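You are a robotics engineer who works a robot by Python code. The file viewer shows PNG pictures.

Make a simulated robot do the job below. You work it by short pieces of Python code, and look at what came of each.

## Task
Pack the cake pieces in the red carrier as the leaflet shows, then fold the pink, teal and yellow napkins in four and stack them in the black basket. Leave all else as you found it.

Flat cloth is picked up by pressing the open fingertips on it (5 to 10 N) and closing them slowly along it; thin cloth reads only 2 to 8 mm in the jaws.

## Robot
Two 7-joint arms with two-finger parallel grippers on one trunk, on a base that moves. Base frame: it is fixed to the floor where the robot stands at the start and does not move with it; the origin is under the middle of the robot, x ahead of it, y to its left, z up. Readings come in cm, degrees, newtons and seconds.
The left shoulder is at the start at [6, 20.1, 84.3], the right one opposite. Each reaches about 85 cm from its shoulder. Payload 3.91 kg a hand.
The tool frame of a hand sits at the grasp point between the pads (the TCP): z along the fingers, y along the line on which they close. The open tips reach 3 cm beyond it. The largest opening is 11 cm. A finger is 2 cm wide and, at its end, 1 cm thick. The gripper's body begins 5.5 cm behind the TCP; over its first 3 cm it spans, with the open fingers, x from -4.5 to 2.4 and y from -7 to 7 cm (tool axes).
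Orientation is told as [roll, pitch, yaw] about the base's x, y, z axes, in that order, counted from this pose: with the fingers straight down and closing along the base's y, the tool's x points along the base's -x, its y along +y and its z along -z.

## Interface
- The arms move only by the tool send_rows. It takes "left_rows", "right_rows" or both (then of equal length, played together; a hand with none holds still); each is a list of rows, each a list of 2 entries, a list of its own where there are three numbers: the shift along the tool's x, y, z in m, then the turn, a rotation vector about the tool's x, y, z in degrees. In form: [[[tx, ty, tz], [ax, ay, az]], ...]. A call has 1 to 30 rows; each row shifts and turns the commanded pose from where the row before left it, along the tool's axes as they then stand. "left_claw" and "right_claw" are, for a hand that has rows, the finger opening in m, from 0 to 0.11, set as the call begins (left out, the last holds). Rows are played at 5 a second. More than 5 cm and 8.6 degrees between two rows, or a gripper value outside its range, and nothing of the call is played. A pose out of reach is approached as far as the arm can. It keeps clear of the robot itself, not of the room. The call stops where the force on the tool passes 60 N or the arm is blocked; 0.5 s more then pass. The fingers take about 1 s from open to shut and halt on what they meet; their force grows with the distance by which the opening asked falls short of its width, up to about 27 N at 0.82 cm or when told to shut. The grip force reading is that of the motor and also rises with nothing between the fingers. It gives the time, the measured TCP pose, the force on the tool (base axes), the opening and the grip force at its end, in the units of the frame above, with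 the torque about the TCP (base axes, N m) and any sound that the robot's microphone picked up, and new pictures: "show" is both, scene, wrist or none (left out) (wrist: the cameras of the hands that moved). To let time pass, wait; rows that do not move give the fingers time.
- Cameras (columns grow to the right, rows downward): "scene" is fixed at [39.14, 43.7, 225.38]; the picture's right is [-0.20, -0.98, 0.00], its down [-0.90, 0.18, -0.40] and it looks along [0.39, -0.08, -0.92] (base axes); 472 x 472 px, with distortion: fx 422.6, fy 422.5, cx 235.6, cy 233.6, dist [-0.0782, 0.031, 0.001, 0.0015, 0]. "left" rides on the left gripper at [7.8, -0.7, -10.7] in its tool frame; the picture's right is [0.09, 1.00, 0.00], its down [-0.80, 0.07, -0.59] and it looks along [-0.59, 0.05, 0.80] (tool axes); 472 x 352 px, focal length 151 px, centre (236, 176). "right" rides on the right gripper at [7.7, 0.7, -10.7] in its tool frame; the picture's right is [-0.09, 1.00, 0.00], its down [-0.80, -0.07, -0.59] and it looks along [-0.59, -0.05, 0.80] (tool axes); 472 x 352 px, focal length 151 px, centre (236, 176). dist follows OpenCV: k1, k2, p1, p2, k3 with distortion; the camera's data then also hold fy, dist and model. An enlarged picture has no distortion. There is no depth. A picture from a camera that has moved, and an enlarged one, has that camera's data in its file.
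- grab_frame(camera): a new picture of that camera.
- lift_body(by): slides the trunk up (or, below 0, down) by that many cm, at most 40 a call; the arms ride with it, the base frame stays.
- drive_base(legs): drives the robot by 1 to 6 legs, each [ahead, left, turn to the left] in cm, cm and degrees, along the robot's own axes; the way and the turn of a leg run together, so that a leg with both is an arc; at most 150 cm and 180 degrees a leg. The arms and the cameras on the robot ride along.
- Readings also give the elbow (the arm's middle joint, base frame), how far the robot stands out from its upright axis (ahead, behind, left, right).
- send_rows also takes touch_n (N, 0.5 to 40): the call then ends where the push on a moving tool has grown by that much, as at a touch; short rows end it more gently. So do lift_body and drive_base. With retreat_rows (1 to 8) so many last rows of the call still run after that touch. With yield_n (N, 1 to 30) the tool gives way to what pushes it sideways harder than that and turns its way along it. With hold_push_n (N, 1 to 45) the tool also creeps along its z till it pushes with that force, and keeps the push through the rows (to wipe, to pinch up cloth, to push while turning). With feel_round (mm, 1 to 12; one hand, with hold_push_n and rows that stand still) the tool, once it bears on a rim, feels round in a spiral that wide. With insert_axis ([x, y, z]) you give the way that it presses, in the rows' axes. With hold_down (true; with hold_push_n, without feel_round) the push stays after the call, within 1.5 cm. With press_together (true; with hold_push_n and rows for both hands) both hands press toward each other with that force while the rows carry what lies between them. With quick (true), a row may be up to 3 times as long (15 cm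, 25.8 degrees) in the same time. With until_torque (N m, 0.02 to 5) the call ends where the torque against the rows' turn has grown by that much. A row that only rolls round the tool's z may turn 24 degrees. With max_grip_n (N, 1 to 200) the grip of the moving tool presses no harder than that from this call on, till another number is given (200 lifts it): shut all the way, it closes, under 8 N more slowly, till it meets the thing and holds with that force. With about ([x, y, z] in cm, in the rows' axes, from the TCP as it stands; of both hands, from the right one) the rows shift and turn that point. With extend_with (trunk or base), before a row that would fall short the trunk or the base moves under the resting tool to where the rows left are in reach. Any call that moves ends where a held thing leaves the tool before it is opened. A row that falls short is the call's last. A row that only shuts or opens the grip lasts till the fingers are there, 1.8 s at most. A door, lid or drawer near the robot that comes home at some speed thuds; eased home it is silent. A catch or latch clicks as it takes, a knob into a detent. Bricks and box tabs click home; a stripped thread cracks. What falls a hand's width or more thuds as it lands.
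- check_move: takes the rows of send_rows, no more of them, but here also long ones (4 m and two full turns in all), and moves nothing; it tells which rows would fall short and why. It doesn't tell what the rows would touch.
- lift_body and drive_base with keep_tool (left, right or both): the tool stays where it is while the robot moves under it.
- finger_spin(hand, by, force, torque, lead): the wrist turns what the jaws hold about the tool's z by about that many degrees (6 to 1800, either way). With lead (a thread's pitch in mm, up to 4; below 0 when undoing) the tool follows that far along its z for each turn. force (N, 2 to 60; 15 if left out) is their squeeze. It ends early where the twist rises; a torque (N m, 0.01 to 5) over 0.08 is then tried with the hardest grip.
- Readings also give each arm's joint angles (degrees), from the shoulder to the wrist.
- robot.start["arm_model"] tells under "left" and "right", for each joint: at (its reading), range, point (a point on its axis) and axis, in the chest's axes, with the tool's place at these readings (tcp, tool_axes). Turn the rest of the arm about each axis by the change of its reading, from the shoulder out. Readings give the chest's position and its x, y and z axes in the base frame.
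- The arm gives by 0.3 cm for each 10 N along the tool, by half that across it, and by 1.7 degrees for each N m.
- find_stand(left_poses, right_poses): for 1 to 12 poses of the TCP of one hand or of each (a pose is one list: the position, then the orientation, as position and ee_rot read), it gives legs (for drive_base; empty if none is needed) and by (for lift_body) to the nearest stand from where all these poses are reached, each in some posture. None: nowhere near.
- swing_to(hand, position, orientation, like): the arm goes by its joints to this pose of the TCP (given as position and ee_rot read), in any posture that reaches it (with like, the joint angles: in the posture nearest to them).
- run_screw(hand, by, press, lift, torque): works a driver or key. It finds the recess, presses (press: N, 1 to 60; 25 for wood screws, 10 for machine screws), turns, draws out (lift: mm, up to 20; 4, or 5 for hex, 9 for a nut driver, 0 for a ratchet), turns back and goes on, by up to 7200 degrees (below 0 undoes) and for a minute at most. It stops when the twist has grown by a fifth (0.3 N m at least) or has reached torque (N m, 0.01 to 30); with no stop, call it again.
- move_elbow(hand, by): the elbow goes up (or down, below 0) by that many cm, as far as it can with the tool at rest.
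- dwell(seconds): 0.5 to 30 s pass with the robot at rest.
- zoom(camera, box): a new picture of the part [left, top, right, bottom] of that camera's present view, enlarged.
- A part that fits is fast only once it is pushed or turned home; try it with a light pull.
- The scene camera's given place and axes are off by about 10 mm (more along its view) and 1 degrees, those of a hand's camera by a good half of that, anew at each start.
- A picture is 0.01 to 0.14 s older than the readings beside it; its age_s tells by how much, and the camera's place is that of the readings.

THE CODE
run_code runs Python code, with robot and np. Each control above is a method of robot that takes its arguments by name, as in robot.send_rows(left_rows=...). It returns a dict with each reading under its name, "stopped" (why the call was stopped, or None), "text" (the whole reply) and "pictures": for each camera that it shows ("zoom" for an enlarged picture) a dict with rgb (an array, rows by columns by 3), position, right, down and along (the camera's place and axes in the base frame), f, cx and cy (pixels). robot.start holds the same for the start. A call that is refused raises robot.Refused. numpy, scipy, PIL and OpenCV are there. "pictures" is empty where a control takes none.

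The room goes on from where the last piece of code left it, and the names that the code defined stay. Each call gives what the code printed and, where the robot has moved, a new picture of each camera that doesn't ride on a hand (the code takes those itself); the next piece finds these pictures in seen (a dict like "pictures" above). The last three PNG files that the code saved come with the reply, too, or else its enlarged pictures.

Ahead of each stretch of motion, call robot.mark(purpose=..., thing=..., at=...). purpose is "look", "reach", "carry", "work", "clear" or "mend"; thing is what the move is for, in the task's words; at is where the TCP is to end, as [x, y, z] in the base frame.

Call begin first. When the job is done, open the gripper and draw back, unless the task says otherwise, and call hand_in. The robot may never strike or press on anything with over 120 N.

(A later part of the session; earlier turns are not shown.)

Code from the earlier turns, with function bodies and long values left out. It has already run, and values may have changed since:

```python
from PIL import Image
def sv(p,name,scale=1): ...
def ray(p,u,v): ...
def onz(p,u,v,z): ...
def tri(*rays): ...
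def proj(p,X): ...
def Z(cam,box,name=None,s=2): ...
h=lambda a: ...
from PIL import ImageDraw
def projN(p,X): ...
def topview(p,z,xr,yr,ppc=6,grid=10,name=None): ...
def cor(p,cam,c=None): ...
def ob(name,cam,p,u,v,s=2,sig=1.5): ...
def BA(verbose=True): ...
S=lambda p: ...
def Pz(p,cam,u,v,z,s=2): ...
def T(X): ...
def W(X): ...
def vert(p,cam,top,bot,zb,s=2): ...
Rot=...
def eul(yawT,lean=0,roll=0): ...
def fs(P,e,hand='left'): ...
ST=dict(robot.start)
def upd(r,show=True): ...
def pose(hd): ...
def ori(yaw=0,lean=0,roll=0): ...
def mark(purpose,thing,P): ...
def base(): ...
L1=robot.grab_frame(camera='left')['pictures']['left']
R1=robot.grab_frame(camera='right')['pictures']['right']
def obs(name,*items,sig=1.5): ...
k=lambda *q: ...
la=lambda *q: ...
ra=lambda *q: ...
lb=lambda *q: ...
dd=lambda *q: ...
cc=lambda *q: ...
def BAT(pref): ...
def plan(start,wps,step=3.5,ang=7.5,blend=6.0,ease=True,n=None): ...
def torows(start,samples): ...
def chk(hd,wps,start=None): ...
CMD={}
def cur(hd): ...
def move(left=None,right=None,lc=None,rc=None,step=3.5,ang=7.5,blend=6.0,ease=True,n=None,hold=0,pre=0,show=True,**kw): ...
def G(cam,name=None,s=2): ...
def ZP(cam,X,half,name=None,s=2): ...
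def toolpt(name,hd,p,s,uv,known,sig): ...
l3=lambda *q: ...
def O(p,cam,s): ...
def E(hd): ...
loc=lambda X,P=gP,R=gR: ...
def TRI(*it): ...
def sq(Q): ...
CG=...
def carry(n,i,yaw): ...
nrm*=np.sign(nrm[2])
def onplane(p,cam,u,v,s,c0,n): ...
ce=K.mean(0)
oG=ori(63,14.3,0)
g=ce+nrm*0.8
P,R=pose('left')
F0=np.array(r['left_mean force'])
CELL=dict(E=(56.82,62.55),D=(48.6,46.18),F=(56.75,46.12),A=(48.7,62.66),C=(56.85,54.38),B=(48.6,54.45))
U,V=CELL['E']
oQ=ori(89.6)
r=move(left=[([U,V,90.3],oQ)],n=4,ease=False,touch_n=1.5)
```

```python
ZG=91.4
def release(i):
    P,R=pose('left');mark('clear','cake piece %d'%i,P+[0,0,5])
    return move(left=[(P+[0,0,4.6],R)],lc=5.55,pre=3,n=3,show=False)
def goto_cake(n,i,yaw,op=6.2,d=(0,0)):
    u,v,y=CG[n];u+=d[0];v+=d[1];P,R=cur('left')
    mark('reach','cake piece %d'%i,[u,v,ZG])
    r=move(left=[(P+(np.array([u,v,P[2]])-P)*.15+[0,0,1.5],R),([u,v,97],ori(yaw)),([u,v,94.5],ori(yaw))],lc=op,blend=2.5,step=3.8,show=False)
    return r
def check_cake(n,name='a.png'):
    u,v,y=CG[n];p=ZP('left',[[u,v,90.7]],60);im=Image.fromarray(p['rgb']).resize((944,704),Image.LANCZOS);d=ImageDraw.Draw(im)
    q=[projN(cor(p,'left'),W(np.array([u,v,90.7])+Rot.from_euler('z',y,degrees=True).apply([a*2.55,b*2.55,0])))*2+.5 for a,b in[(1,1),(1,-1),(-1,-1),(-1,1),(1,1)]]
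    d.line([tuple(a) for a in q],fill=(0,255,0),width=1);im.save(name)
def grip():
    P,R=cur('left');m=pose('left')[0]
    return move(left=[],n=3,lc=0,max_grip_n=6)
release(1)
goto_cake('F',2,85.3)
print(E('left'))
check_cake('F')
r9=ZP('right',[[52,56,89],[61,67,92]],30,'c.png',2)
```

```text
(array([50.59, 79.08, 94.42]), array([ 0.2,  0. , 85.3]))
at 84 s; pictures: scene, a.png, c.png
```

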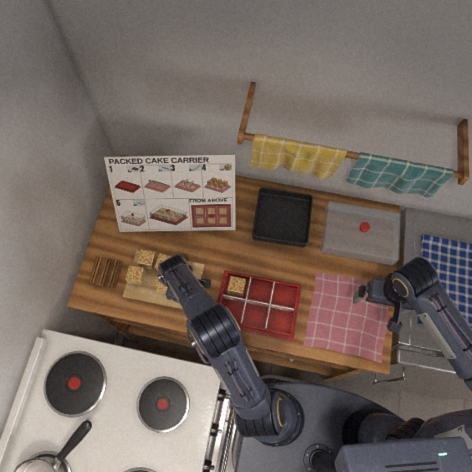

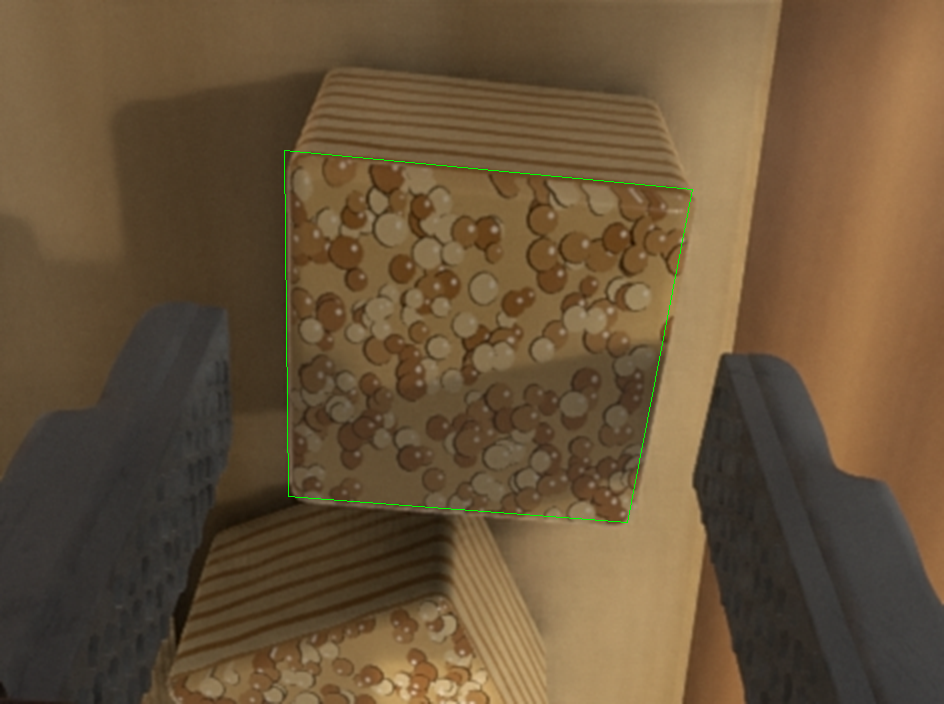

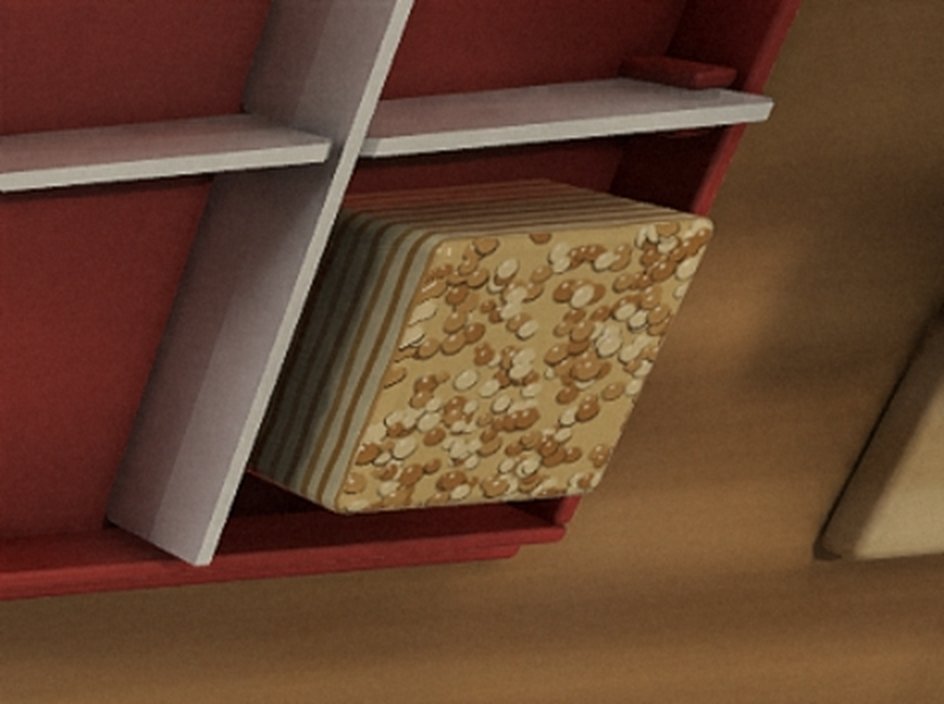

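```python
CELL=dict(F=(56.83,54.38),C=(48.62,54.45),B=(56.75,46.2),A=(48.6,46.26),D=(48.7,62.58))
def pickplace(n,i,yaw,yaw2,d=(0,0)):
    u,v,y=CG[n];u+=d[0];v+=d[1];U,V=CELL[n]
    P,R=cur('left');m=pose('left')[0];off=P-m
    move(left=[(np.array([u,v,ZG])+off,ori(yaw))],n=3,show=False)
    r=move(left=[],n=4,lc=0,max_grip_n=6,show=False)
    print('grip',r['left_opening'],r['left_grip_force'],E('left'))
    assert 4.4<r['left_opening']<5.0 and r['left_grip_force']>3
    dd=ori(yaw2).apply(ori(yaw).inv().apply([d[0],d[1],0]));U+=dd[0];V+=dd[1]
    mark('carry','cake piece %d'%i,[U,V,90.8])
    r=move(left=[([u,v,98],ori(yaw)),([U,V,98],ori(yaw2)),(np.array([U,V,91.5])+off*[1,1,0],ori(yaw2))],blend=2.5,step=2.8,show=False)
    print(r['stopped'],r['left_opening'],r['left_grip_force'],E('left'))
    assert r['stopped'] is None
    P,R=cur('left');m=pose('left')[0];off=P-m
    r=move(left=[(np.array([U,V,90.3])+off,ori(yaw2))],n=4,ease=False,touch_n=1.5,show=False)
    print(r['stopped'],r['left_opening'],r['left_grip_force'],E('left'))
    assert r['stopped'] is None or 'force' in r['stopped']
    assert pose('left')[0][2]<91.2
pickplace('F',2,85.3,89.6)
release(2)
goto_cake('C',3,86.3,op=5.9,d=(0,0.3))
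print(E('left'),ST['left_opening'])
check_cake('C')
r9=ZP('right',[[45,46,89],[61,67,92]],30,'c.png',2)
```

```text
grip 4.61 4.7 (array([50.51, 78.91, 91.43]), array([-0. ,  0.1, 85.4]))
None 4.61 4.5 (array([56.76, 54.31, 91.45]), array([ 0.1,  0.1, 89.5]))
stopped in row 4 (left hand): the force on the tool changed by as much as was asked; the commanded pose now lies on the row's line, as far along as the tool got 4.61 4.8 (array([56.82, 54.35, 90.71]), array([ 0. ,  0.2, 89.5]))
(array([59.61, 88.51, 94.5 ]), array([ 0.1,  0.3, 86.5])) 5.9
at 98 s; pictures: scene, a.png, c.png
```

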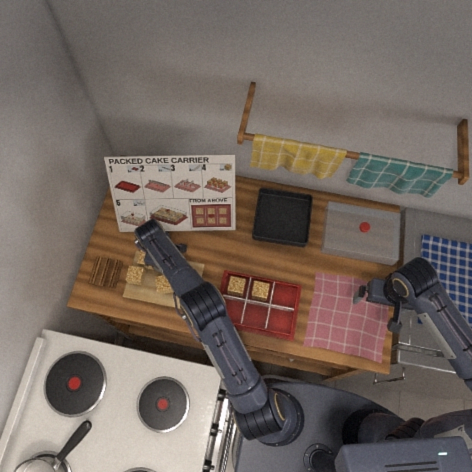

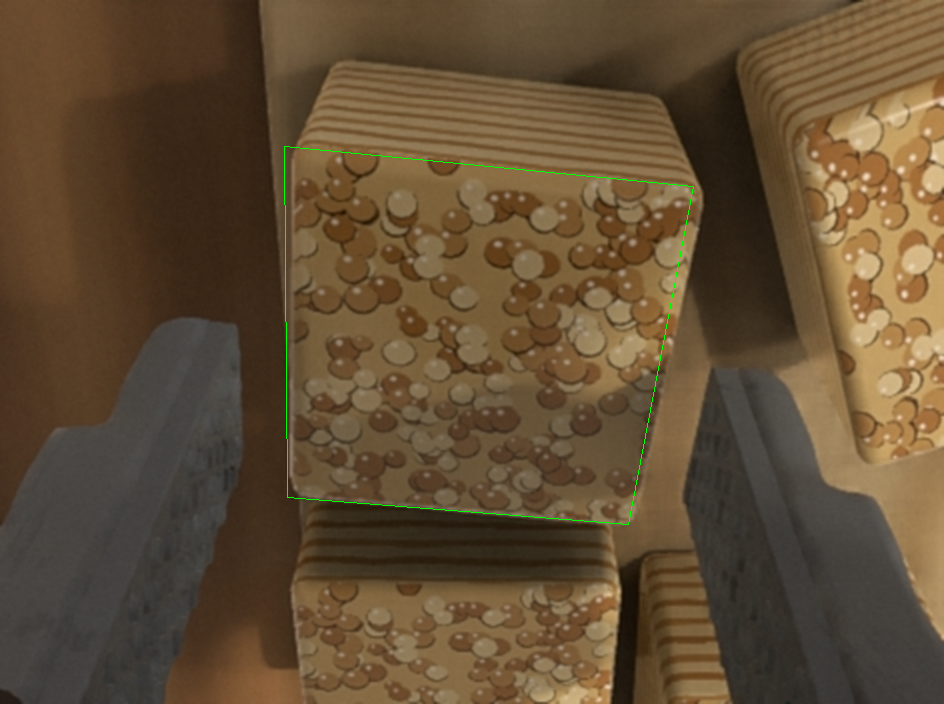

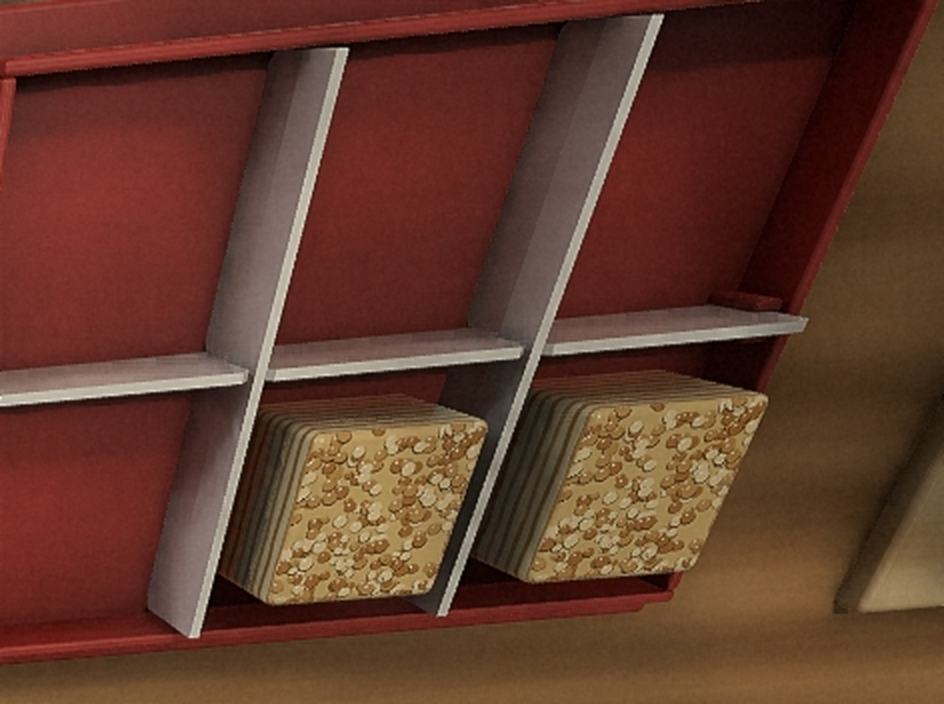

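```python
CG['C']=(59.51,88.16,-3.7)
pickplace('C',3,86.3,89.6,d=(0,0.3))
release(3)
goto_cake('B',4,2.2)
print(E('left'),ST['left_opening'])
check_cake('B')
r9=ZP('right',[[45,46,89],[61,67,92]],30,'c.png',2)
```

```text
grip 4.64 5.7 (array([59.51, 88.43, 91.54]), array([-0. , -0.1, 86.5]))
None 4.61 4.7 (array([48.53, 54.64, 91.54]), array([-0.1,  0. , 89.6]))
stopped in row 4 (left hand): the force on the tool changed by as much as was asked; the commanded pose now lies on the row's line, as far along as the tool got 4.61 4.5 (array([48.58, 54.81, 90.81]), array([-0.1,  0. , 89.6]))
(array([59.87, 94.65, 94.51]), array([0.2, 0.1, 2.1])) 6.19
at 114 s; pictures: scene, a.png, c.png
```

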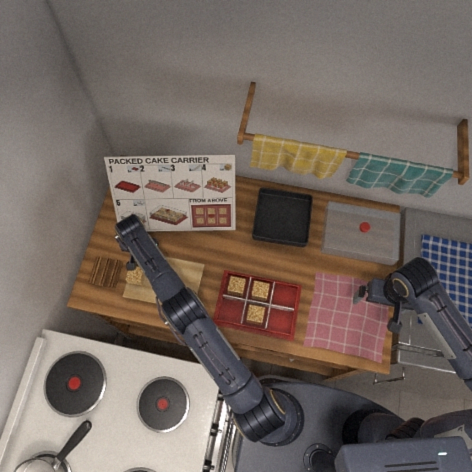

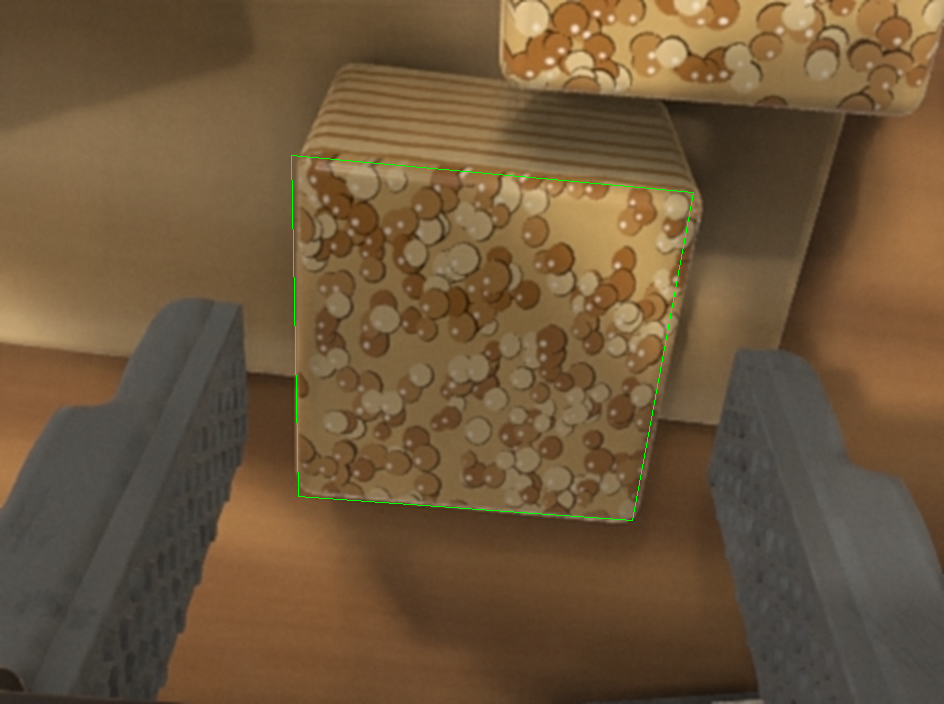

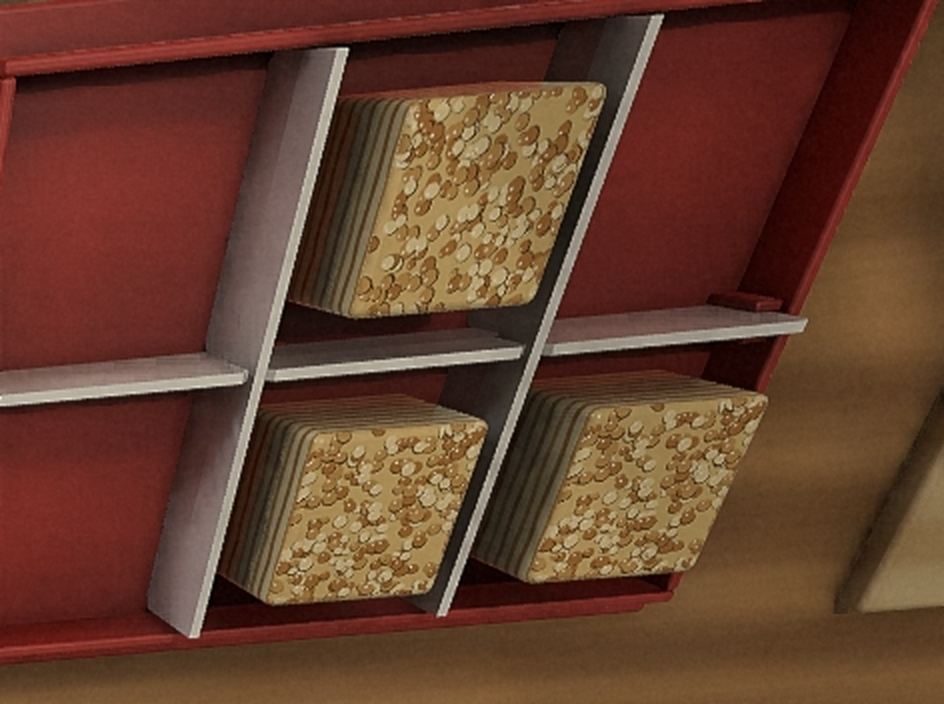

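```python
CG['B']=(59.85,94.62,2.2)
pickplace('B',4,2.2,-0.4)
release(4)
goto_cake('A',5,3.3)
print(E('left'),ST['left_opening'])
check_cake('A')
r9=ZP('right',[[45,42,89],[61,67,92]],30,'c.png',2)
```

```text
grip 4.77 3.6 (array([59.85, 94.52, 91.46]), array([0. , 0.4, 2.1]))
None 4.61 4.4 (array([56.76, 46.05, 91.57]), array([-0.1,  0.3, -0.2]))
stopped in row 4 (left hand): the force on the tool changed by as much as was asked; the commanded pose now lies on the row's line, as far along as the tool got 4.61 4.4 (array([56.79, 46.11, 90.75]), array([-0.1,  0.3, -0.2]))
(array([53.65, 96.96, 94.57]), array([ 0. , -0.3,  2.9])) 6.21
at 131 s; pictures: scene, a.png, c.png
```

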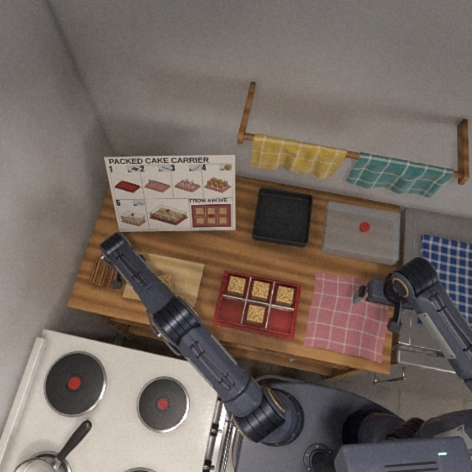

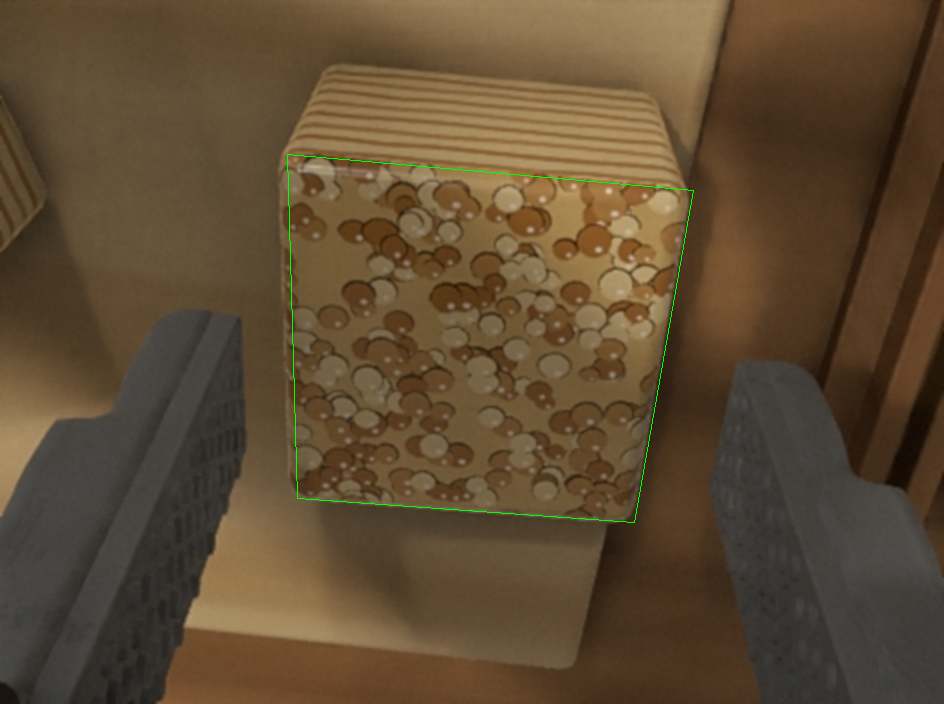

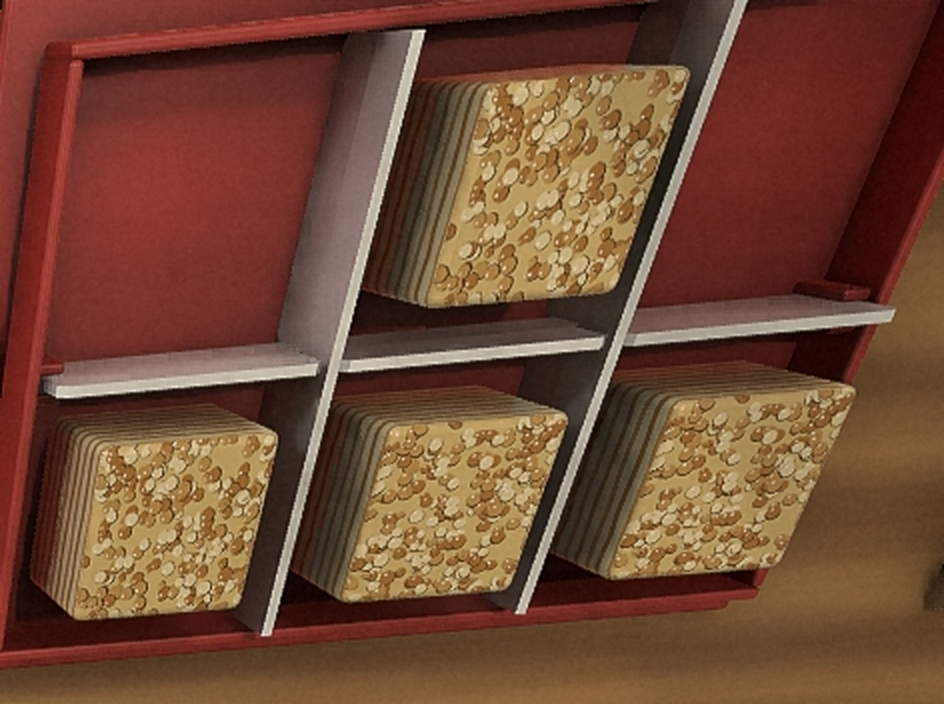

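```python
CG['A']=(CG['A'][0]+.02,CG['A'][1]-.07,3.0)
pickplace('A',5,3.0,-0.4)
release(5)
goto_cake('D',6,21.6)
print(E('left'),ST['left_opening'])
check_cake('D')
r9=ZP('right',[[45,42,89],[61,67,92]],30,'c.png',2)
```

```text
grip 4.75 3.6 (array([53.6 , 96.72, 91.48]), array([0. , 0.1, 2.9]))
None 4.61 4.5 (array([48.4 , 46.14, 91.46]), array([ 0.1,  0.2, -0.4]))
stopped in row 4 (left hand): the force on the tool changed by as much as was asked; the commanded pose now lies on the row's line, as far along as the tool got 4.61 4.1 (array([48.66, 46.26, 90.83]), array([ 0.1,  0.1, -0.4]))
(array([52.52, 86.47, 94.48]), array([ 0.1, -0.2, 21.2])) 6.21
at 146 s; pictures: scene, a.png, c.png
```

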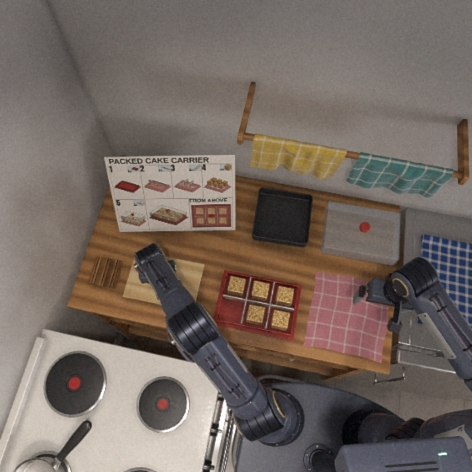

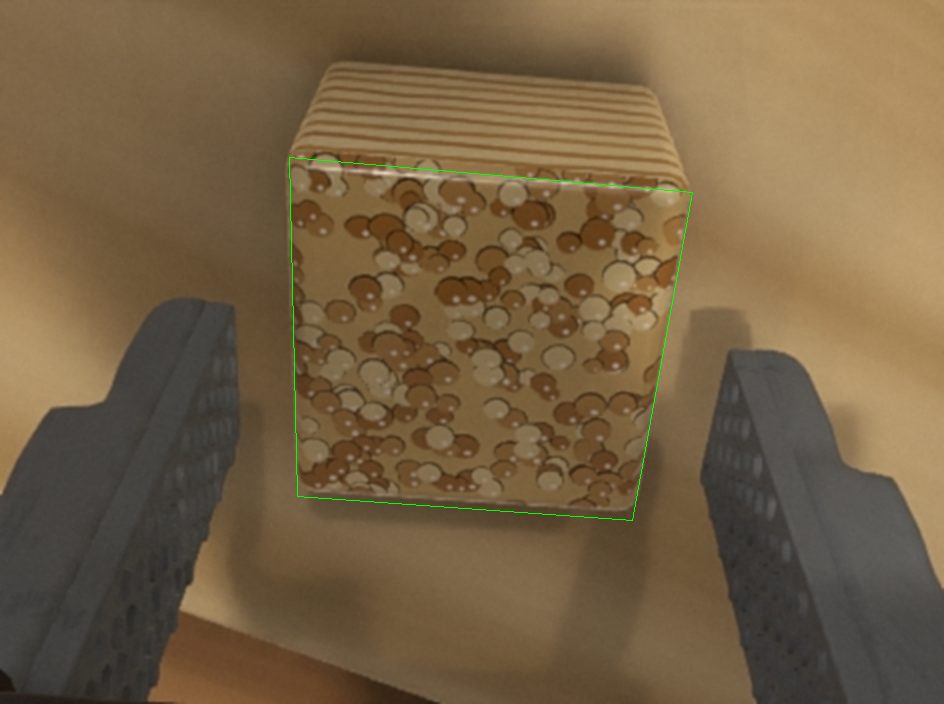

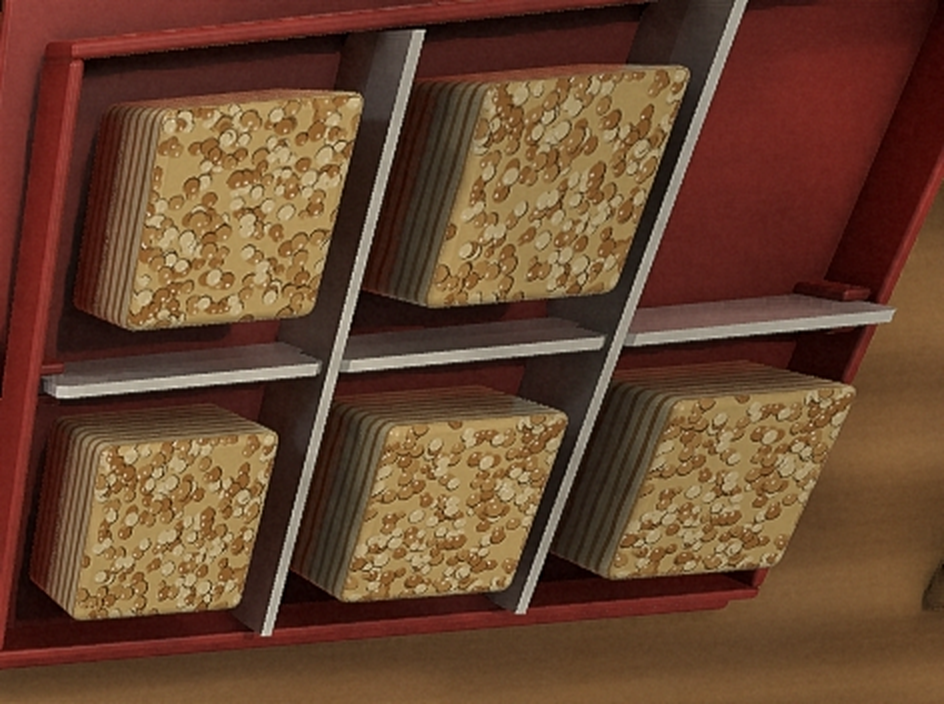

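```python
CG['D']=(52.42,86.42,21.4)
pickplace('D',6,21.4,-0.4)
release(6)
sL=Z('scene',[312,180,412,280],'a.png',2.5)
rL=ZP('right',[[76,8,85],[76,38,85],[92,8,92],[92,38,92]],30,'b.png',2.5)
lL=G('left','c.png',2.5)
```

```text
grip 4.75 3.8 (array([52.48, 86.46, 91.43]), array([-0.1, -0.3, 21.1]))
None 4.61 4.4 (array([48.7 , 62.62, 91.47]), array([ 0. ,  0. , -0.5]))
stopped in row 4 (left hand): the force on the tool changed by as much as was asked; the commanded pose now lies on the row's line, as far along as the tool got 4.61 4.6 (array([48.71, 62.61, 90.72]), array([-0. , -0.1, -0.5]))
at 157 s; pictures: scene, a.png, b.png, c.png
```

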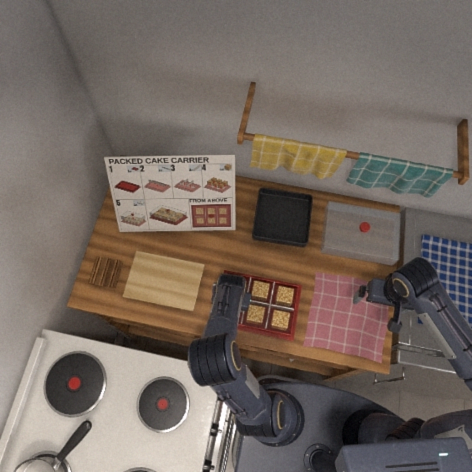

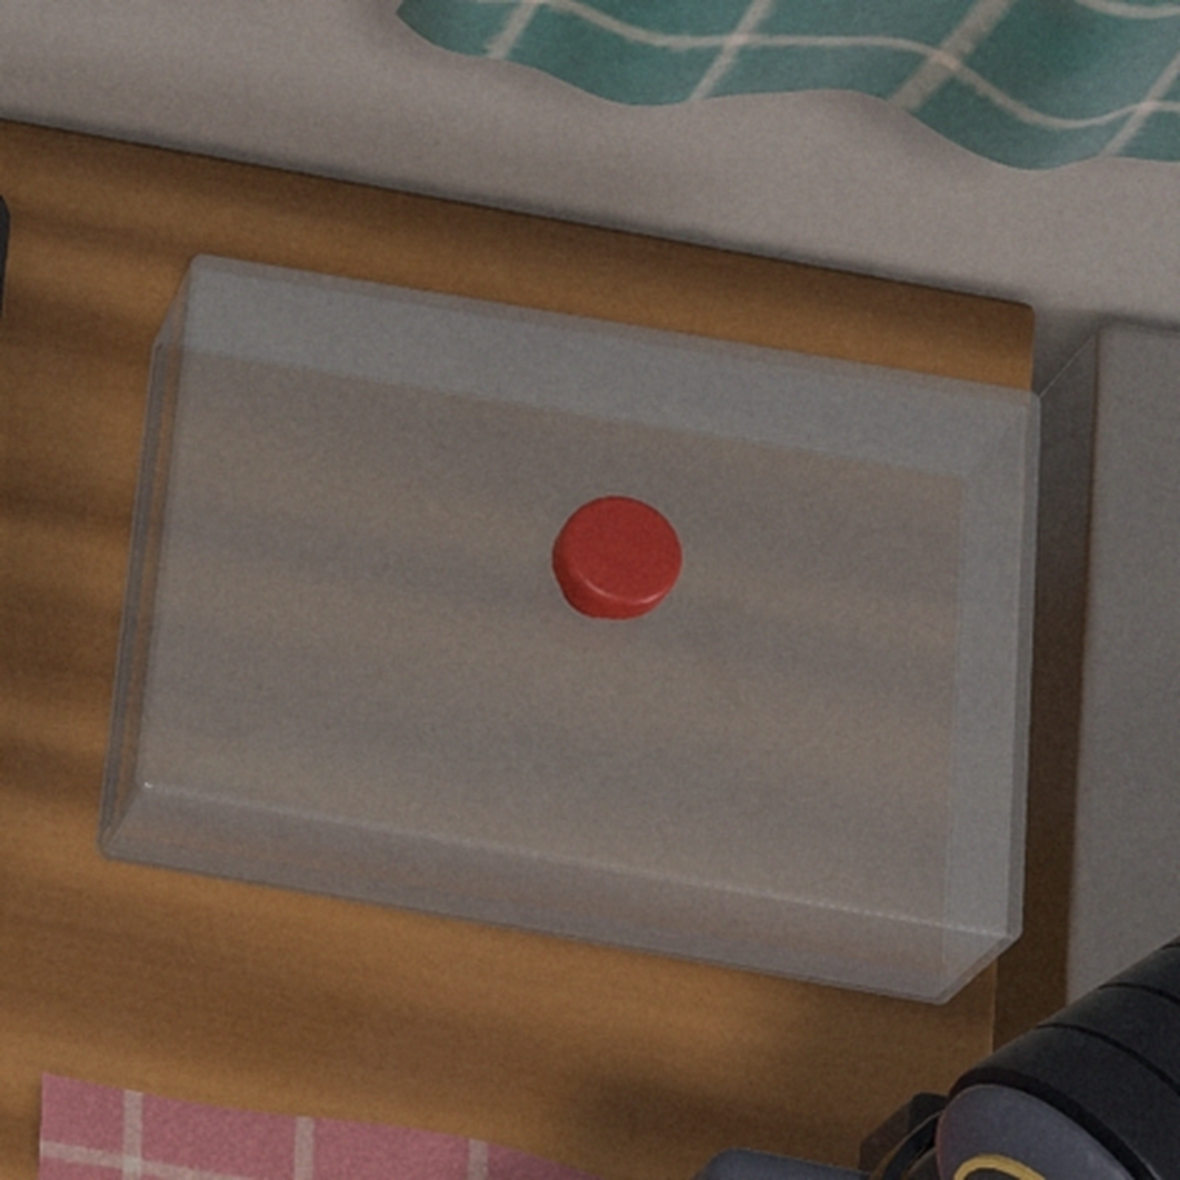

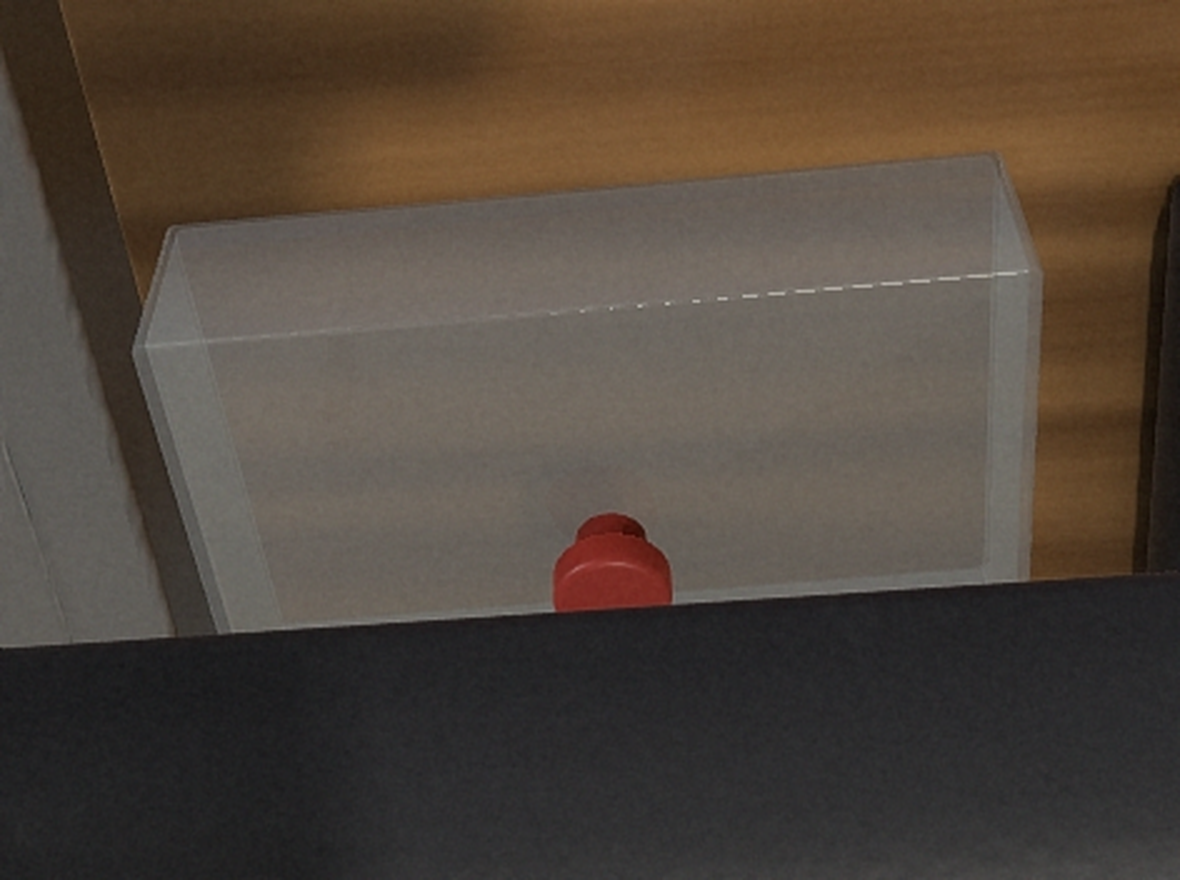

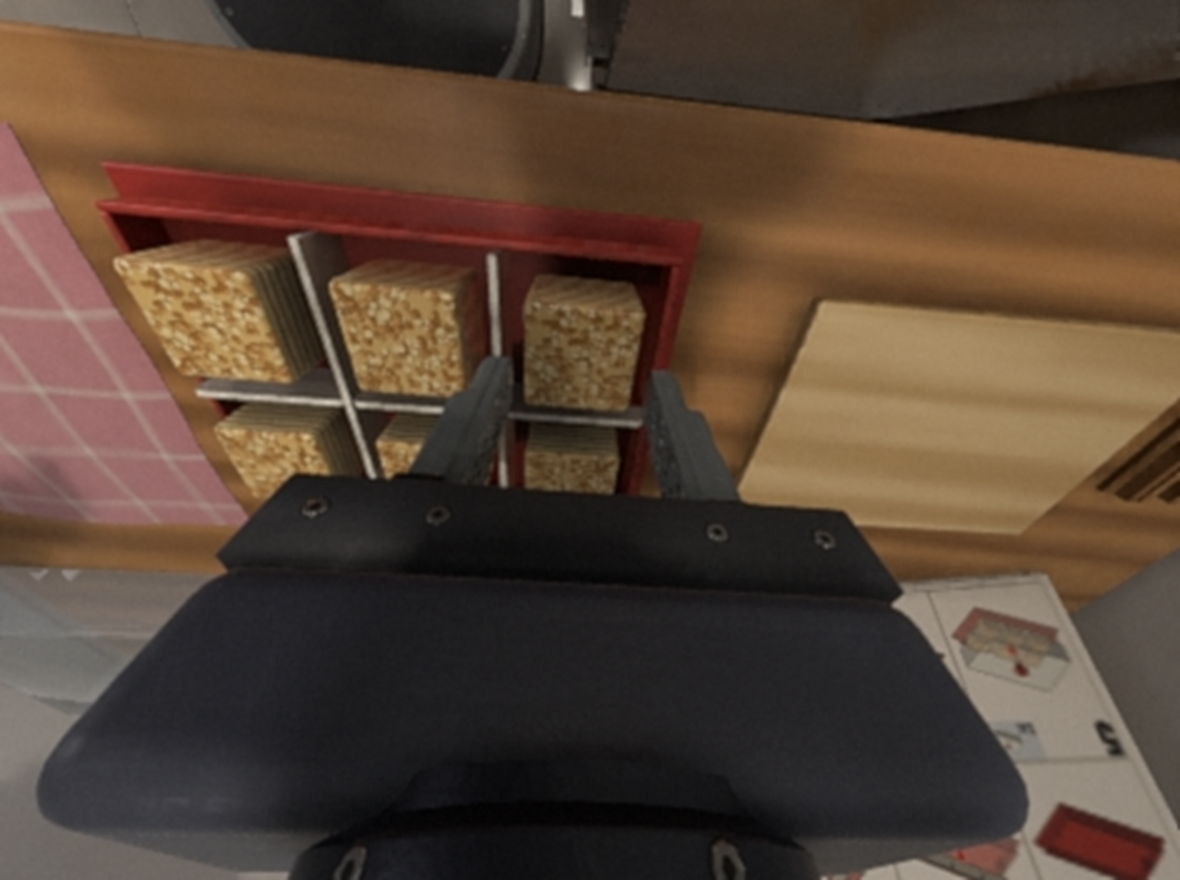

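```python
sl=O(sL,'scene',2.5);rl=O(rL,'right',2.5)
for n,a,b in [('tNR',(1021,936),(133,349)),('tNL',(142,785),(1042,271)),('bNR',(942,1004),(172,226)),('bNL',(99,853),(997,152)),('knob',(622,550),(613,592))]: print(n,TRI(sl(*a),rl(*b)))
print([T(Pz(sL,'scene',*a,85.1,2.5)) for a in [(942,1004),(99,853),(153,345)]])
sT=Z('scene',[232,70,362,200],'a.png',2.5)
sU=Z('scene',[342,100,472,230],'b.png',2.5)
rY=Z('right',[392,262,472,322],'c.png',2.5)
```

```text
tNR (array([76.08,  9.75, 91.02]), array([0.05, 0.05]))
tNL (array([75.41, 35.69, 91.54]), array([0.05, 0.05]))
bNR (array([75.88,  9.97, 85.15]), array([0.03, 0.03]))
bNL (array([75.72, 35.68, 84.9 ]), array([0.02, 0.02]))
knob (array([84.94, 22.86, 93.38]), array([0.08, 0.08]))
[array([75.9 ,  9.91, 85.1 ]), array([75.66, 35.7 , 85.1 ]), array([93.31, 36.08, 85.1 ])]
at 157 s; pictures: a.png, b.png, c.png
```

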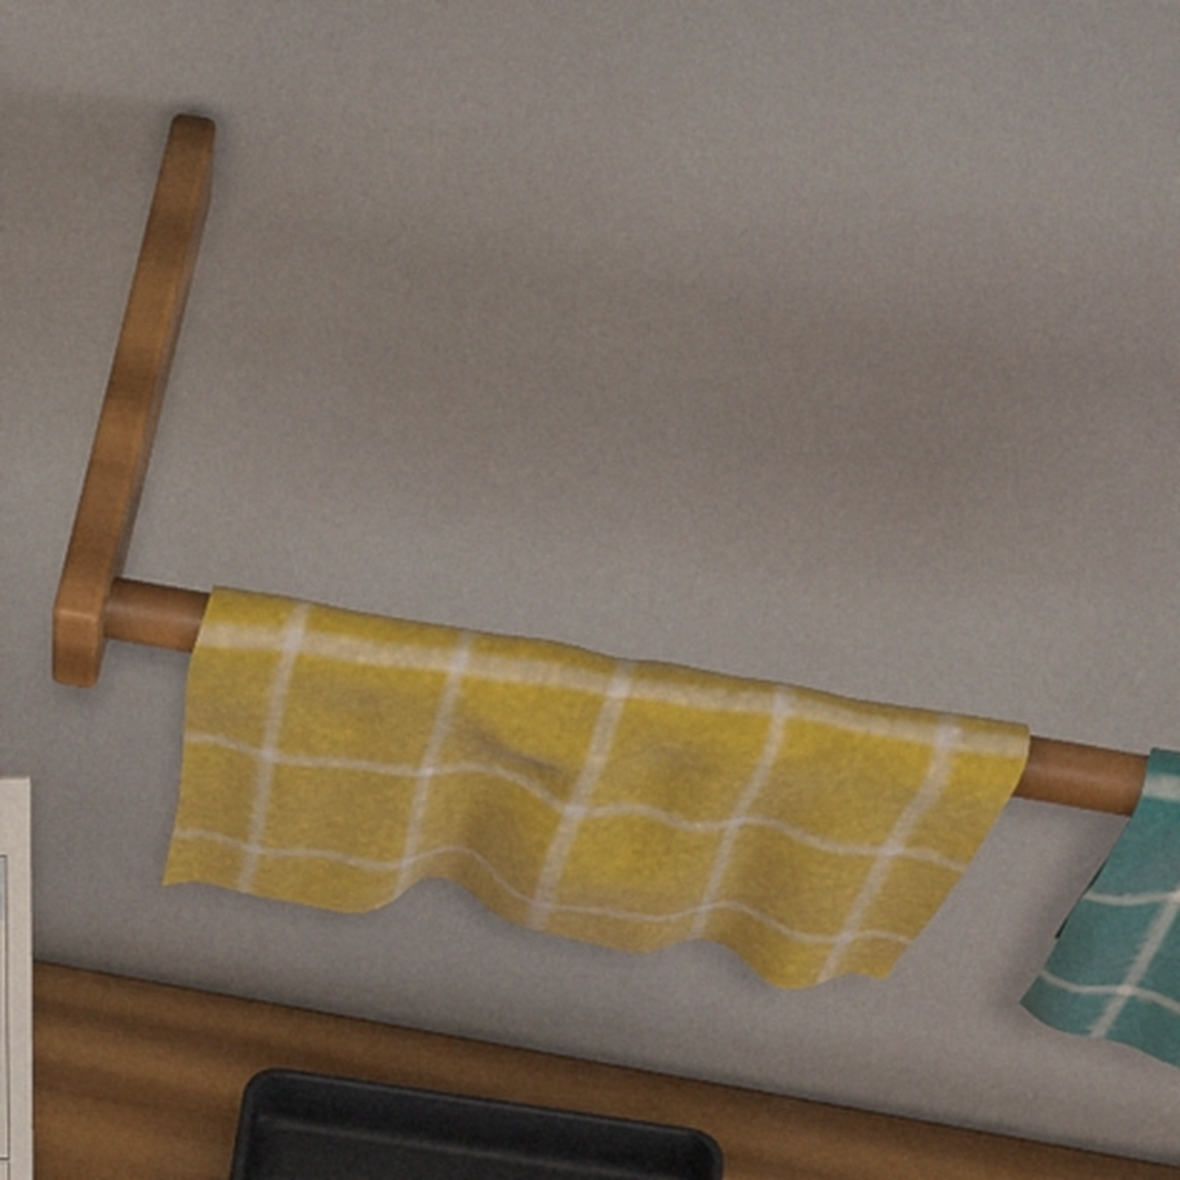

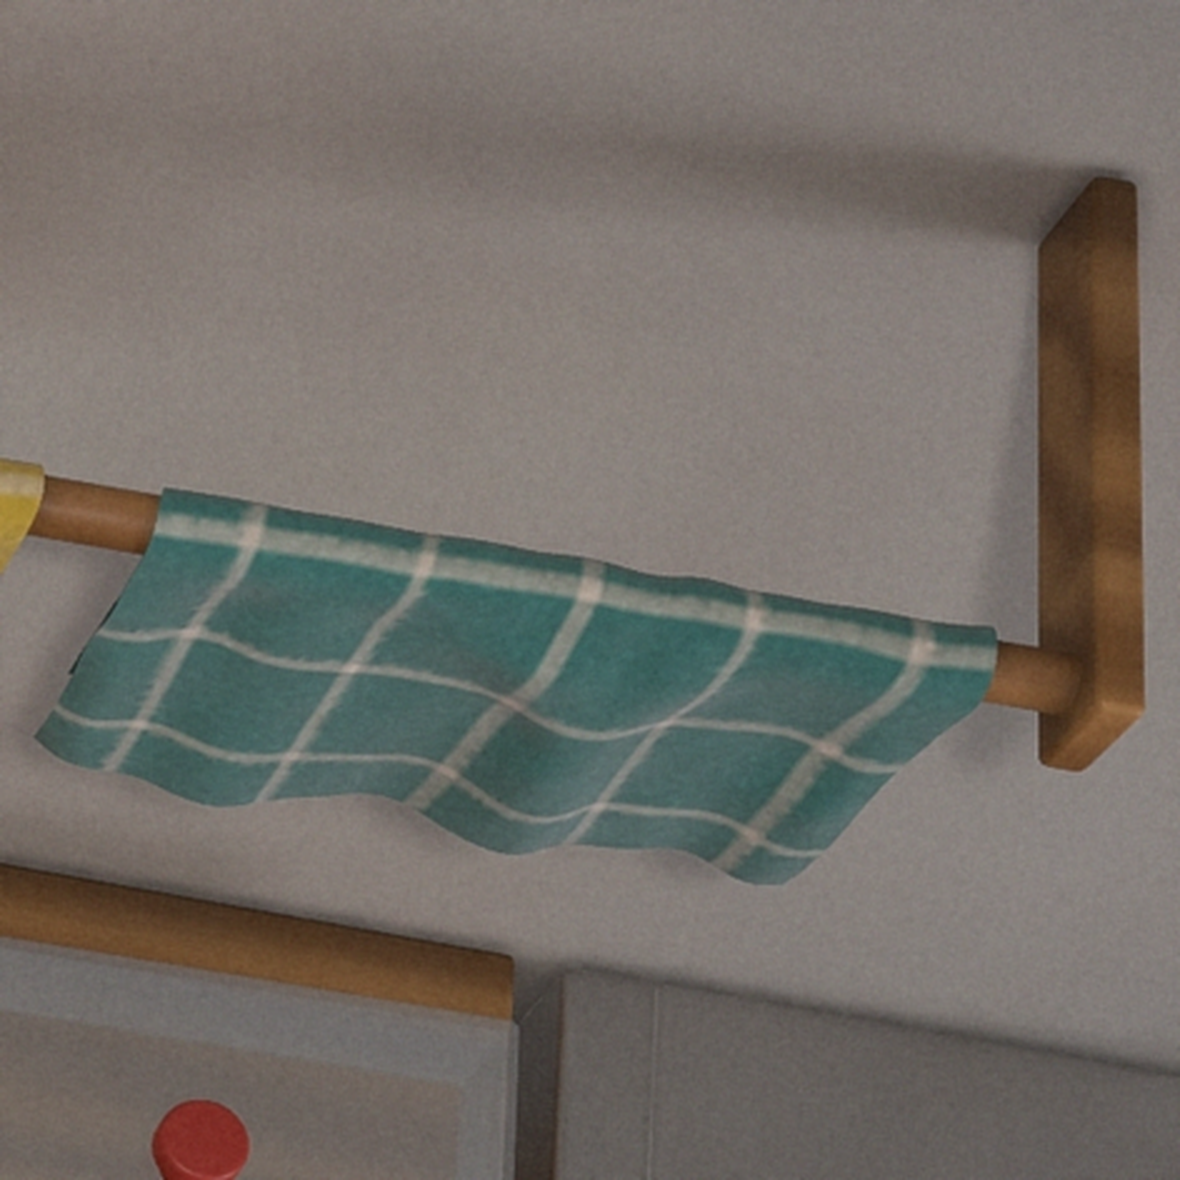

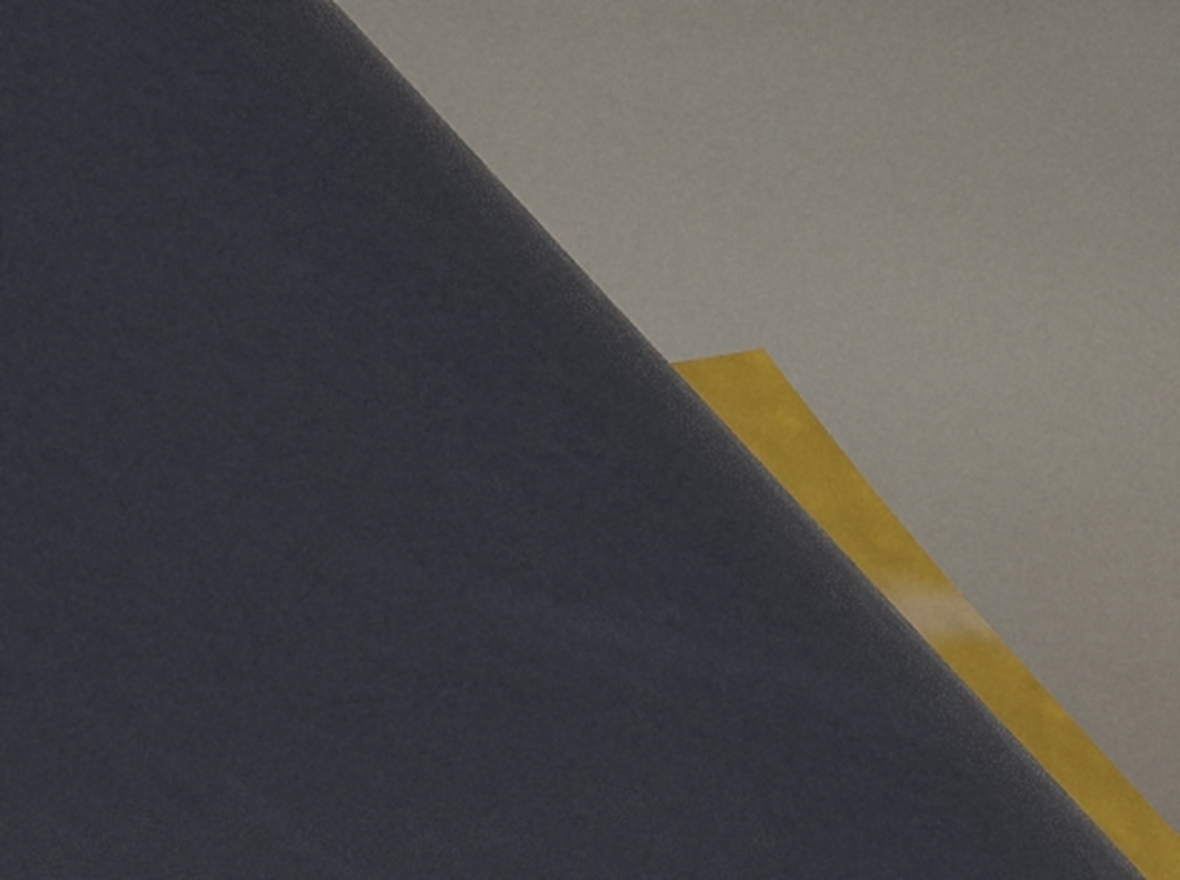

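```python
st=O(sT,'scene',2.5);su=O(sU,'scene',2.5)
print('yellow BL',TRI(st(162,885),('right',rY,2.5,(765,348))))
print('teal BL',TRI(su(34,738),('left',L1,2,(86,551))))
def onu(p,cam,u,v,s,U): return onplane(p,cam,u,v,s,np.array([U,0,0.]),np.array([1.,0,0]))
for U in (100.5,101.5,102.5): print(U,onu(sT,'scene',193,117,2.5,U),onu(sU,'scene',1118,180,2.5,U),onu(sU,'scene',1040,245,2.5,U))
for z in (130,133,136): print(z,[T(Pz(sT,'scene',*a,z,2.5)) for a in [(110,606),(205,620),(1022,765)]],[T(Pz(sU,'scene',*a,z,2.5)) for a in [(157,521),(993,672),(1080,682)]])
print('table back',T(Pz(sU,'scene',513,957,85.1,2.5)),'appliance back',T(Pz(sU,'scene',570,968,88,2.5)))
Image.fromarray(L1['rgb'][250:352,0:160]).resize((1120,714),Image.LANCZOS).save('a.png')
Image.fromarray(R1['rgb'][260:352,390:472]).resize((820,920),Image.LANCZOS).save('b.png')
```

```text
yellow BL (array([ 82.17,  64.13, 123.02]), array([0., 0.]))
teal BL (array([ 81.  ,  36.25, 124.6 ]), array([1.5, 1.5]))
100.5 [100.5   67.14 136.93] [100.5    9.28 136.79] [100.5    9.95 133.49]
101.5 [101.5   67.28 135.83] [101.5   8.7 135.7] [101.5    9.38 132.35]
102.5 [102.5   67.41 134.74] [102.5    8.12 134.6 ] [102.5    8.81 131.22]
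130 [array([ 87.38,  67.01, 130.  ]), array([ 87.46,  64.05, 130.  ]), array([ 87.28,  38.85, 130.  ])] [array([ 87.42,  35.15, 130.  ]), array([ 87.14,   9.72, 130.  ]), array([ 87.32,   7.12, 130.  ])]
133 [array([ 85.24,  66.68, 133.  ]), array([ 85.32,  63.81, 133.  ]), array([ 85.14,  39.4 , 133.  ])] [array([ 85.28,  35.81, 133.  ]), array([ 85.01,  11.18, 133.  ]), array([ 85.18,   8.66, 133.  ])]
136 [array([ 83.1 ,  66.35, 136.  ]), array([ 83.18,  63.57, 136.  ]), array([ 83.01,  39.94, 136.  ])] [array([ 83.15,  36.47, 136.  ]), array([ 82.89,  12.63, 136.  ]), array([ 83.05,  10.19, 136.  ])]
table back [100.39   8.33  85.1 ] appliance back [98.67  6.93 88.  ]
at 157 s; pictures: a.png, b.png
```

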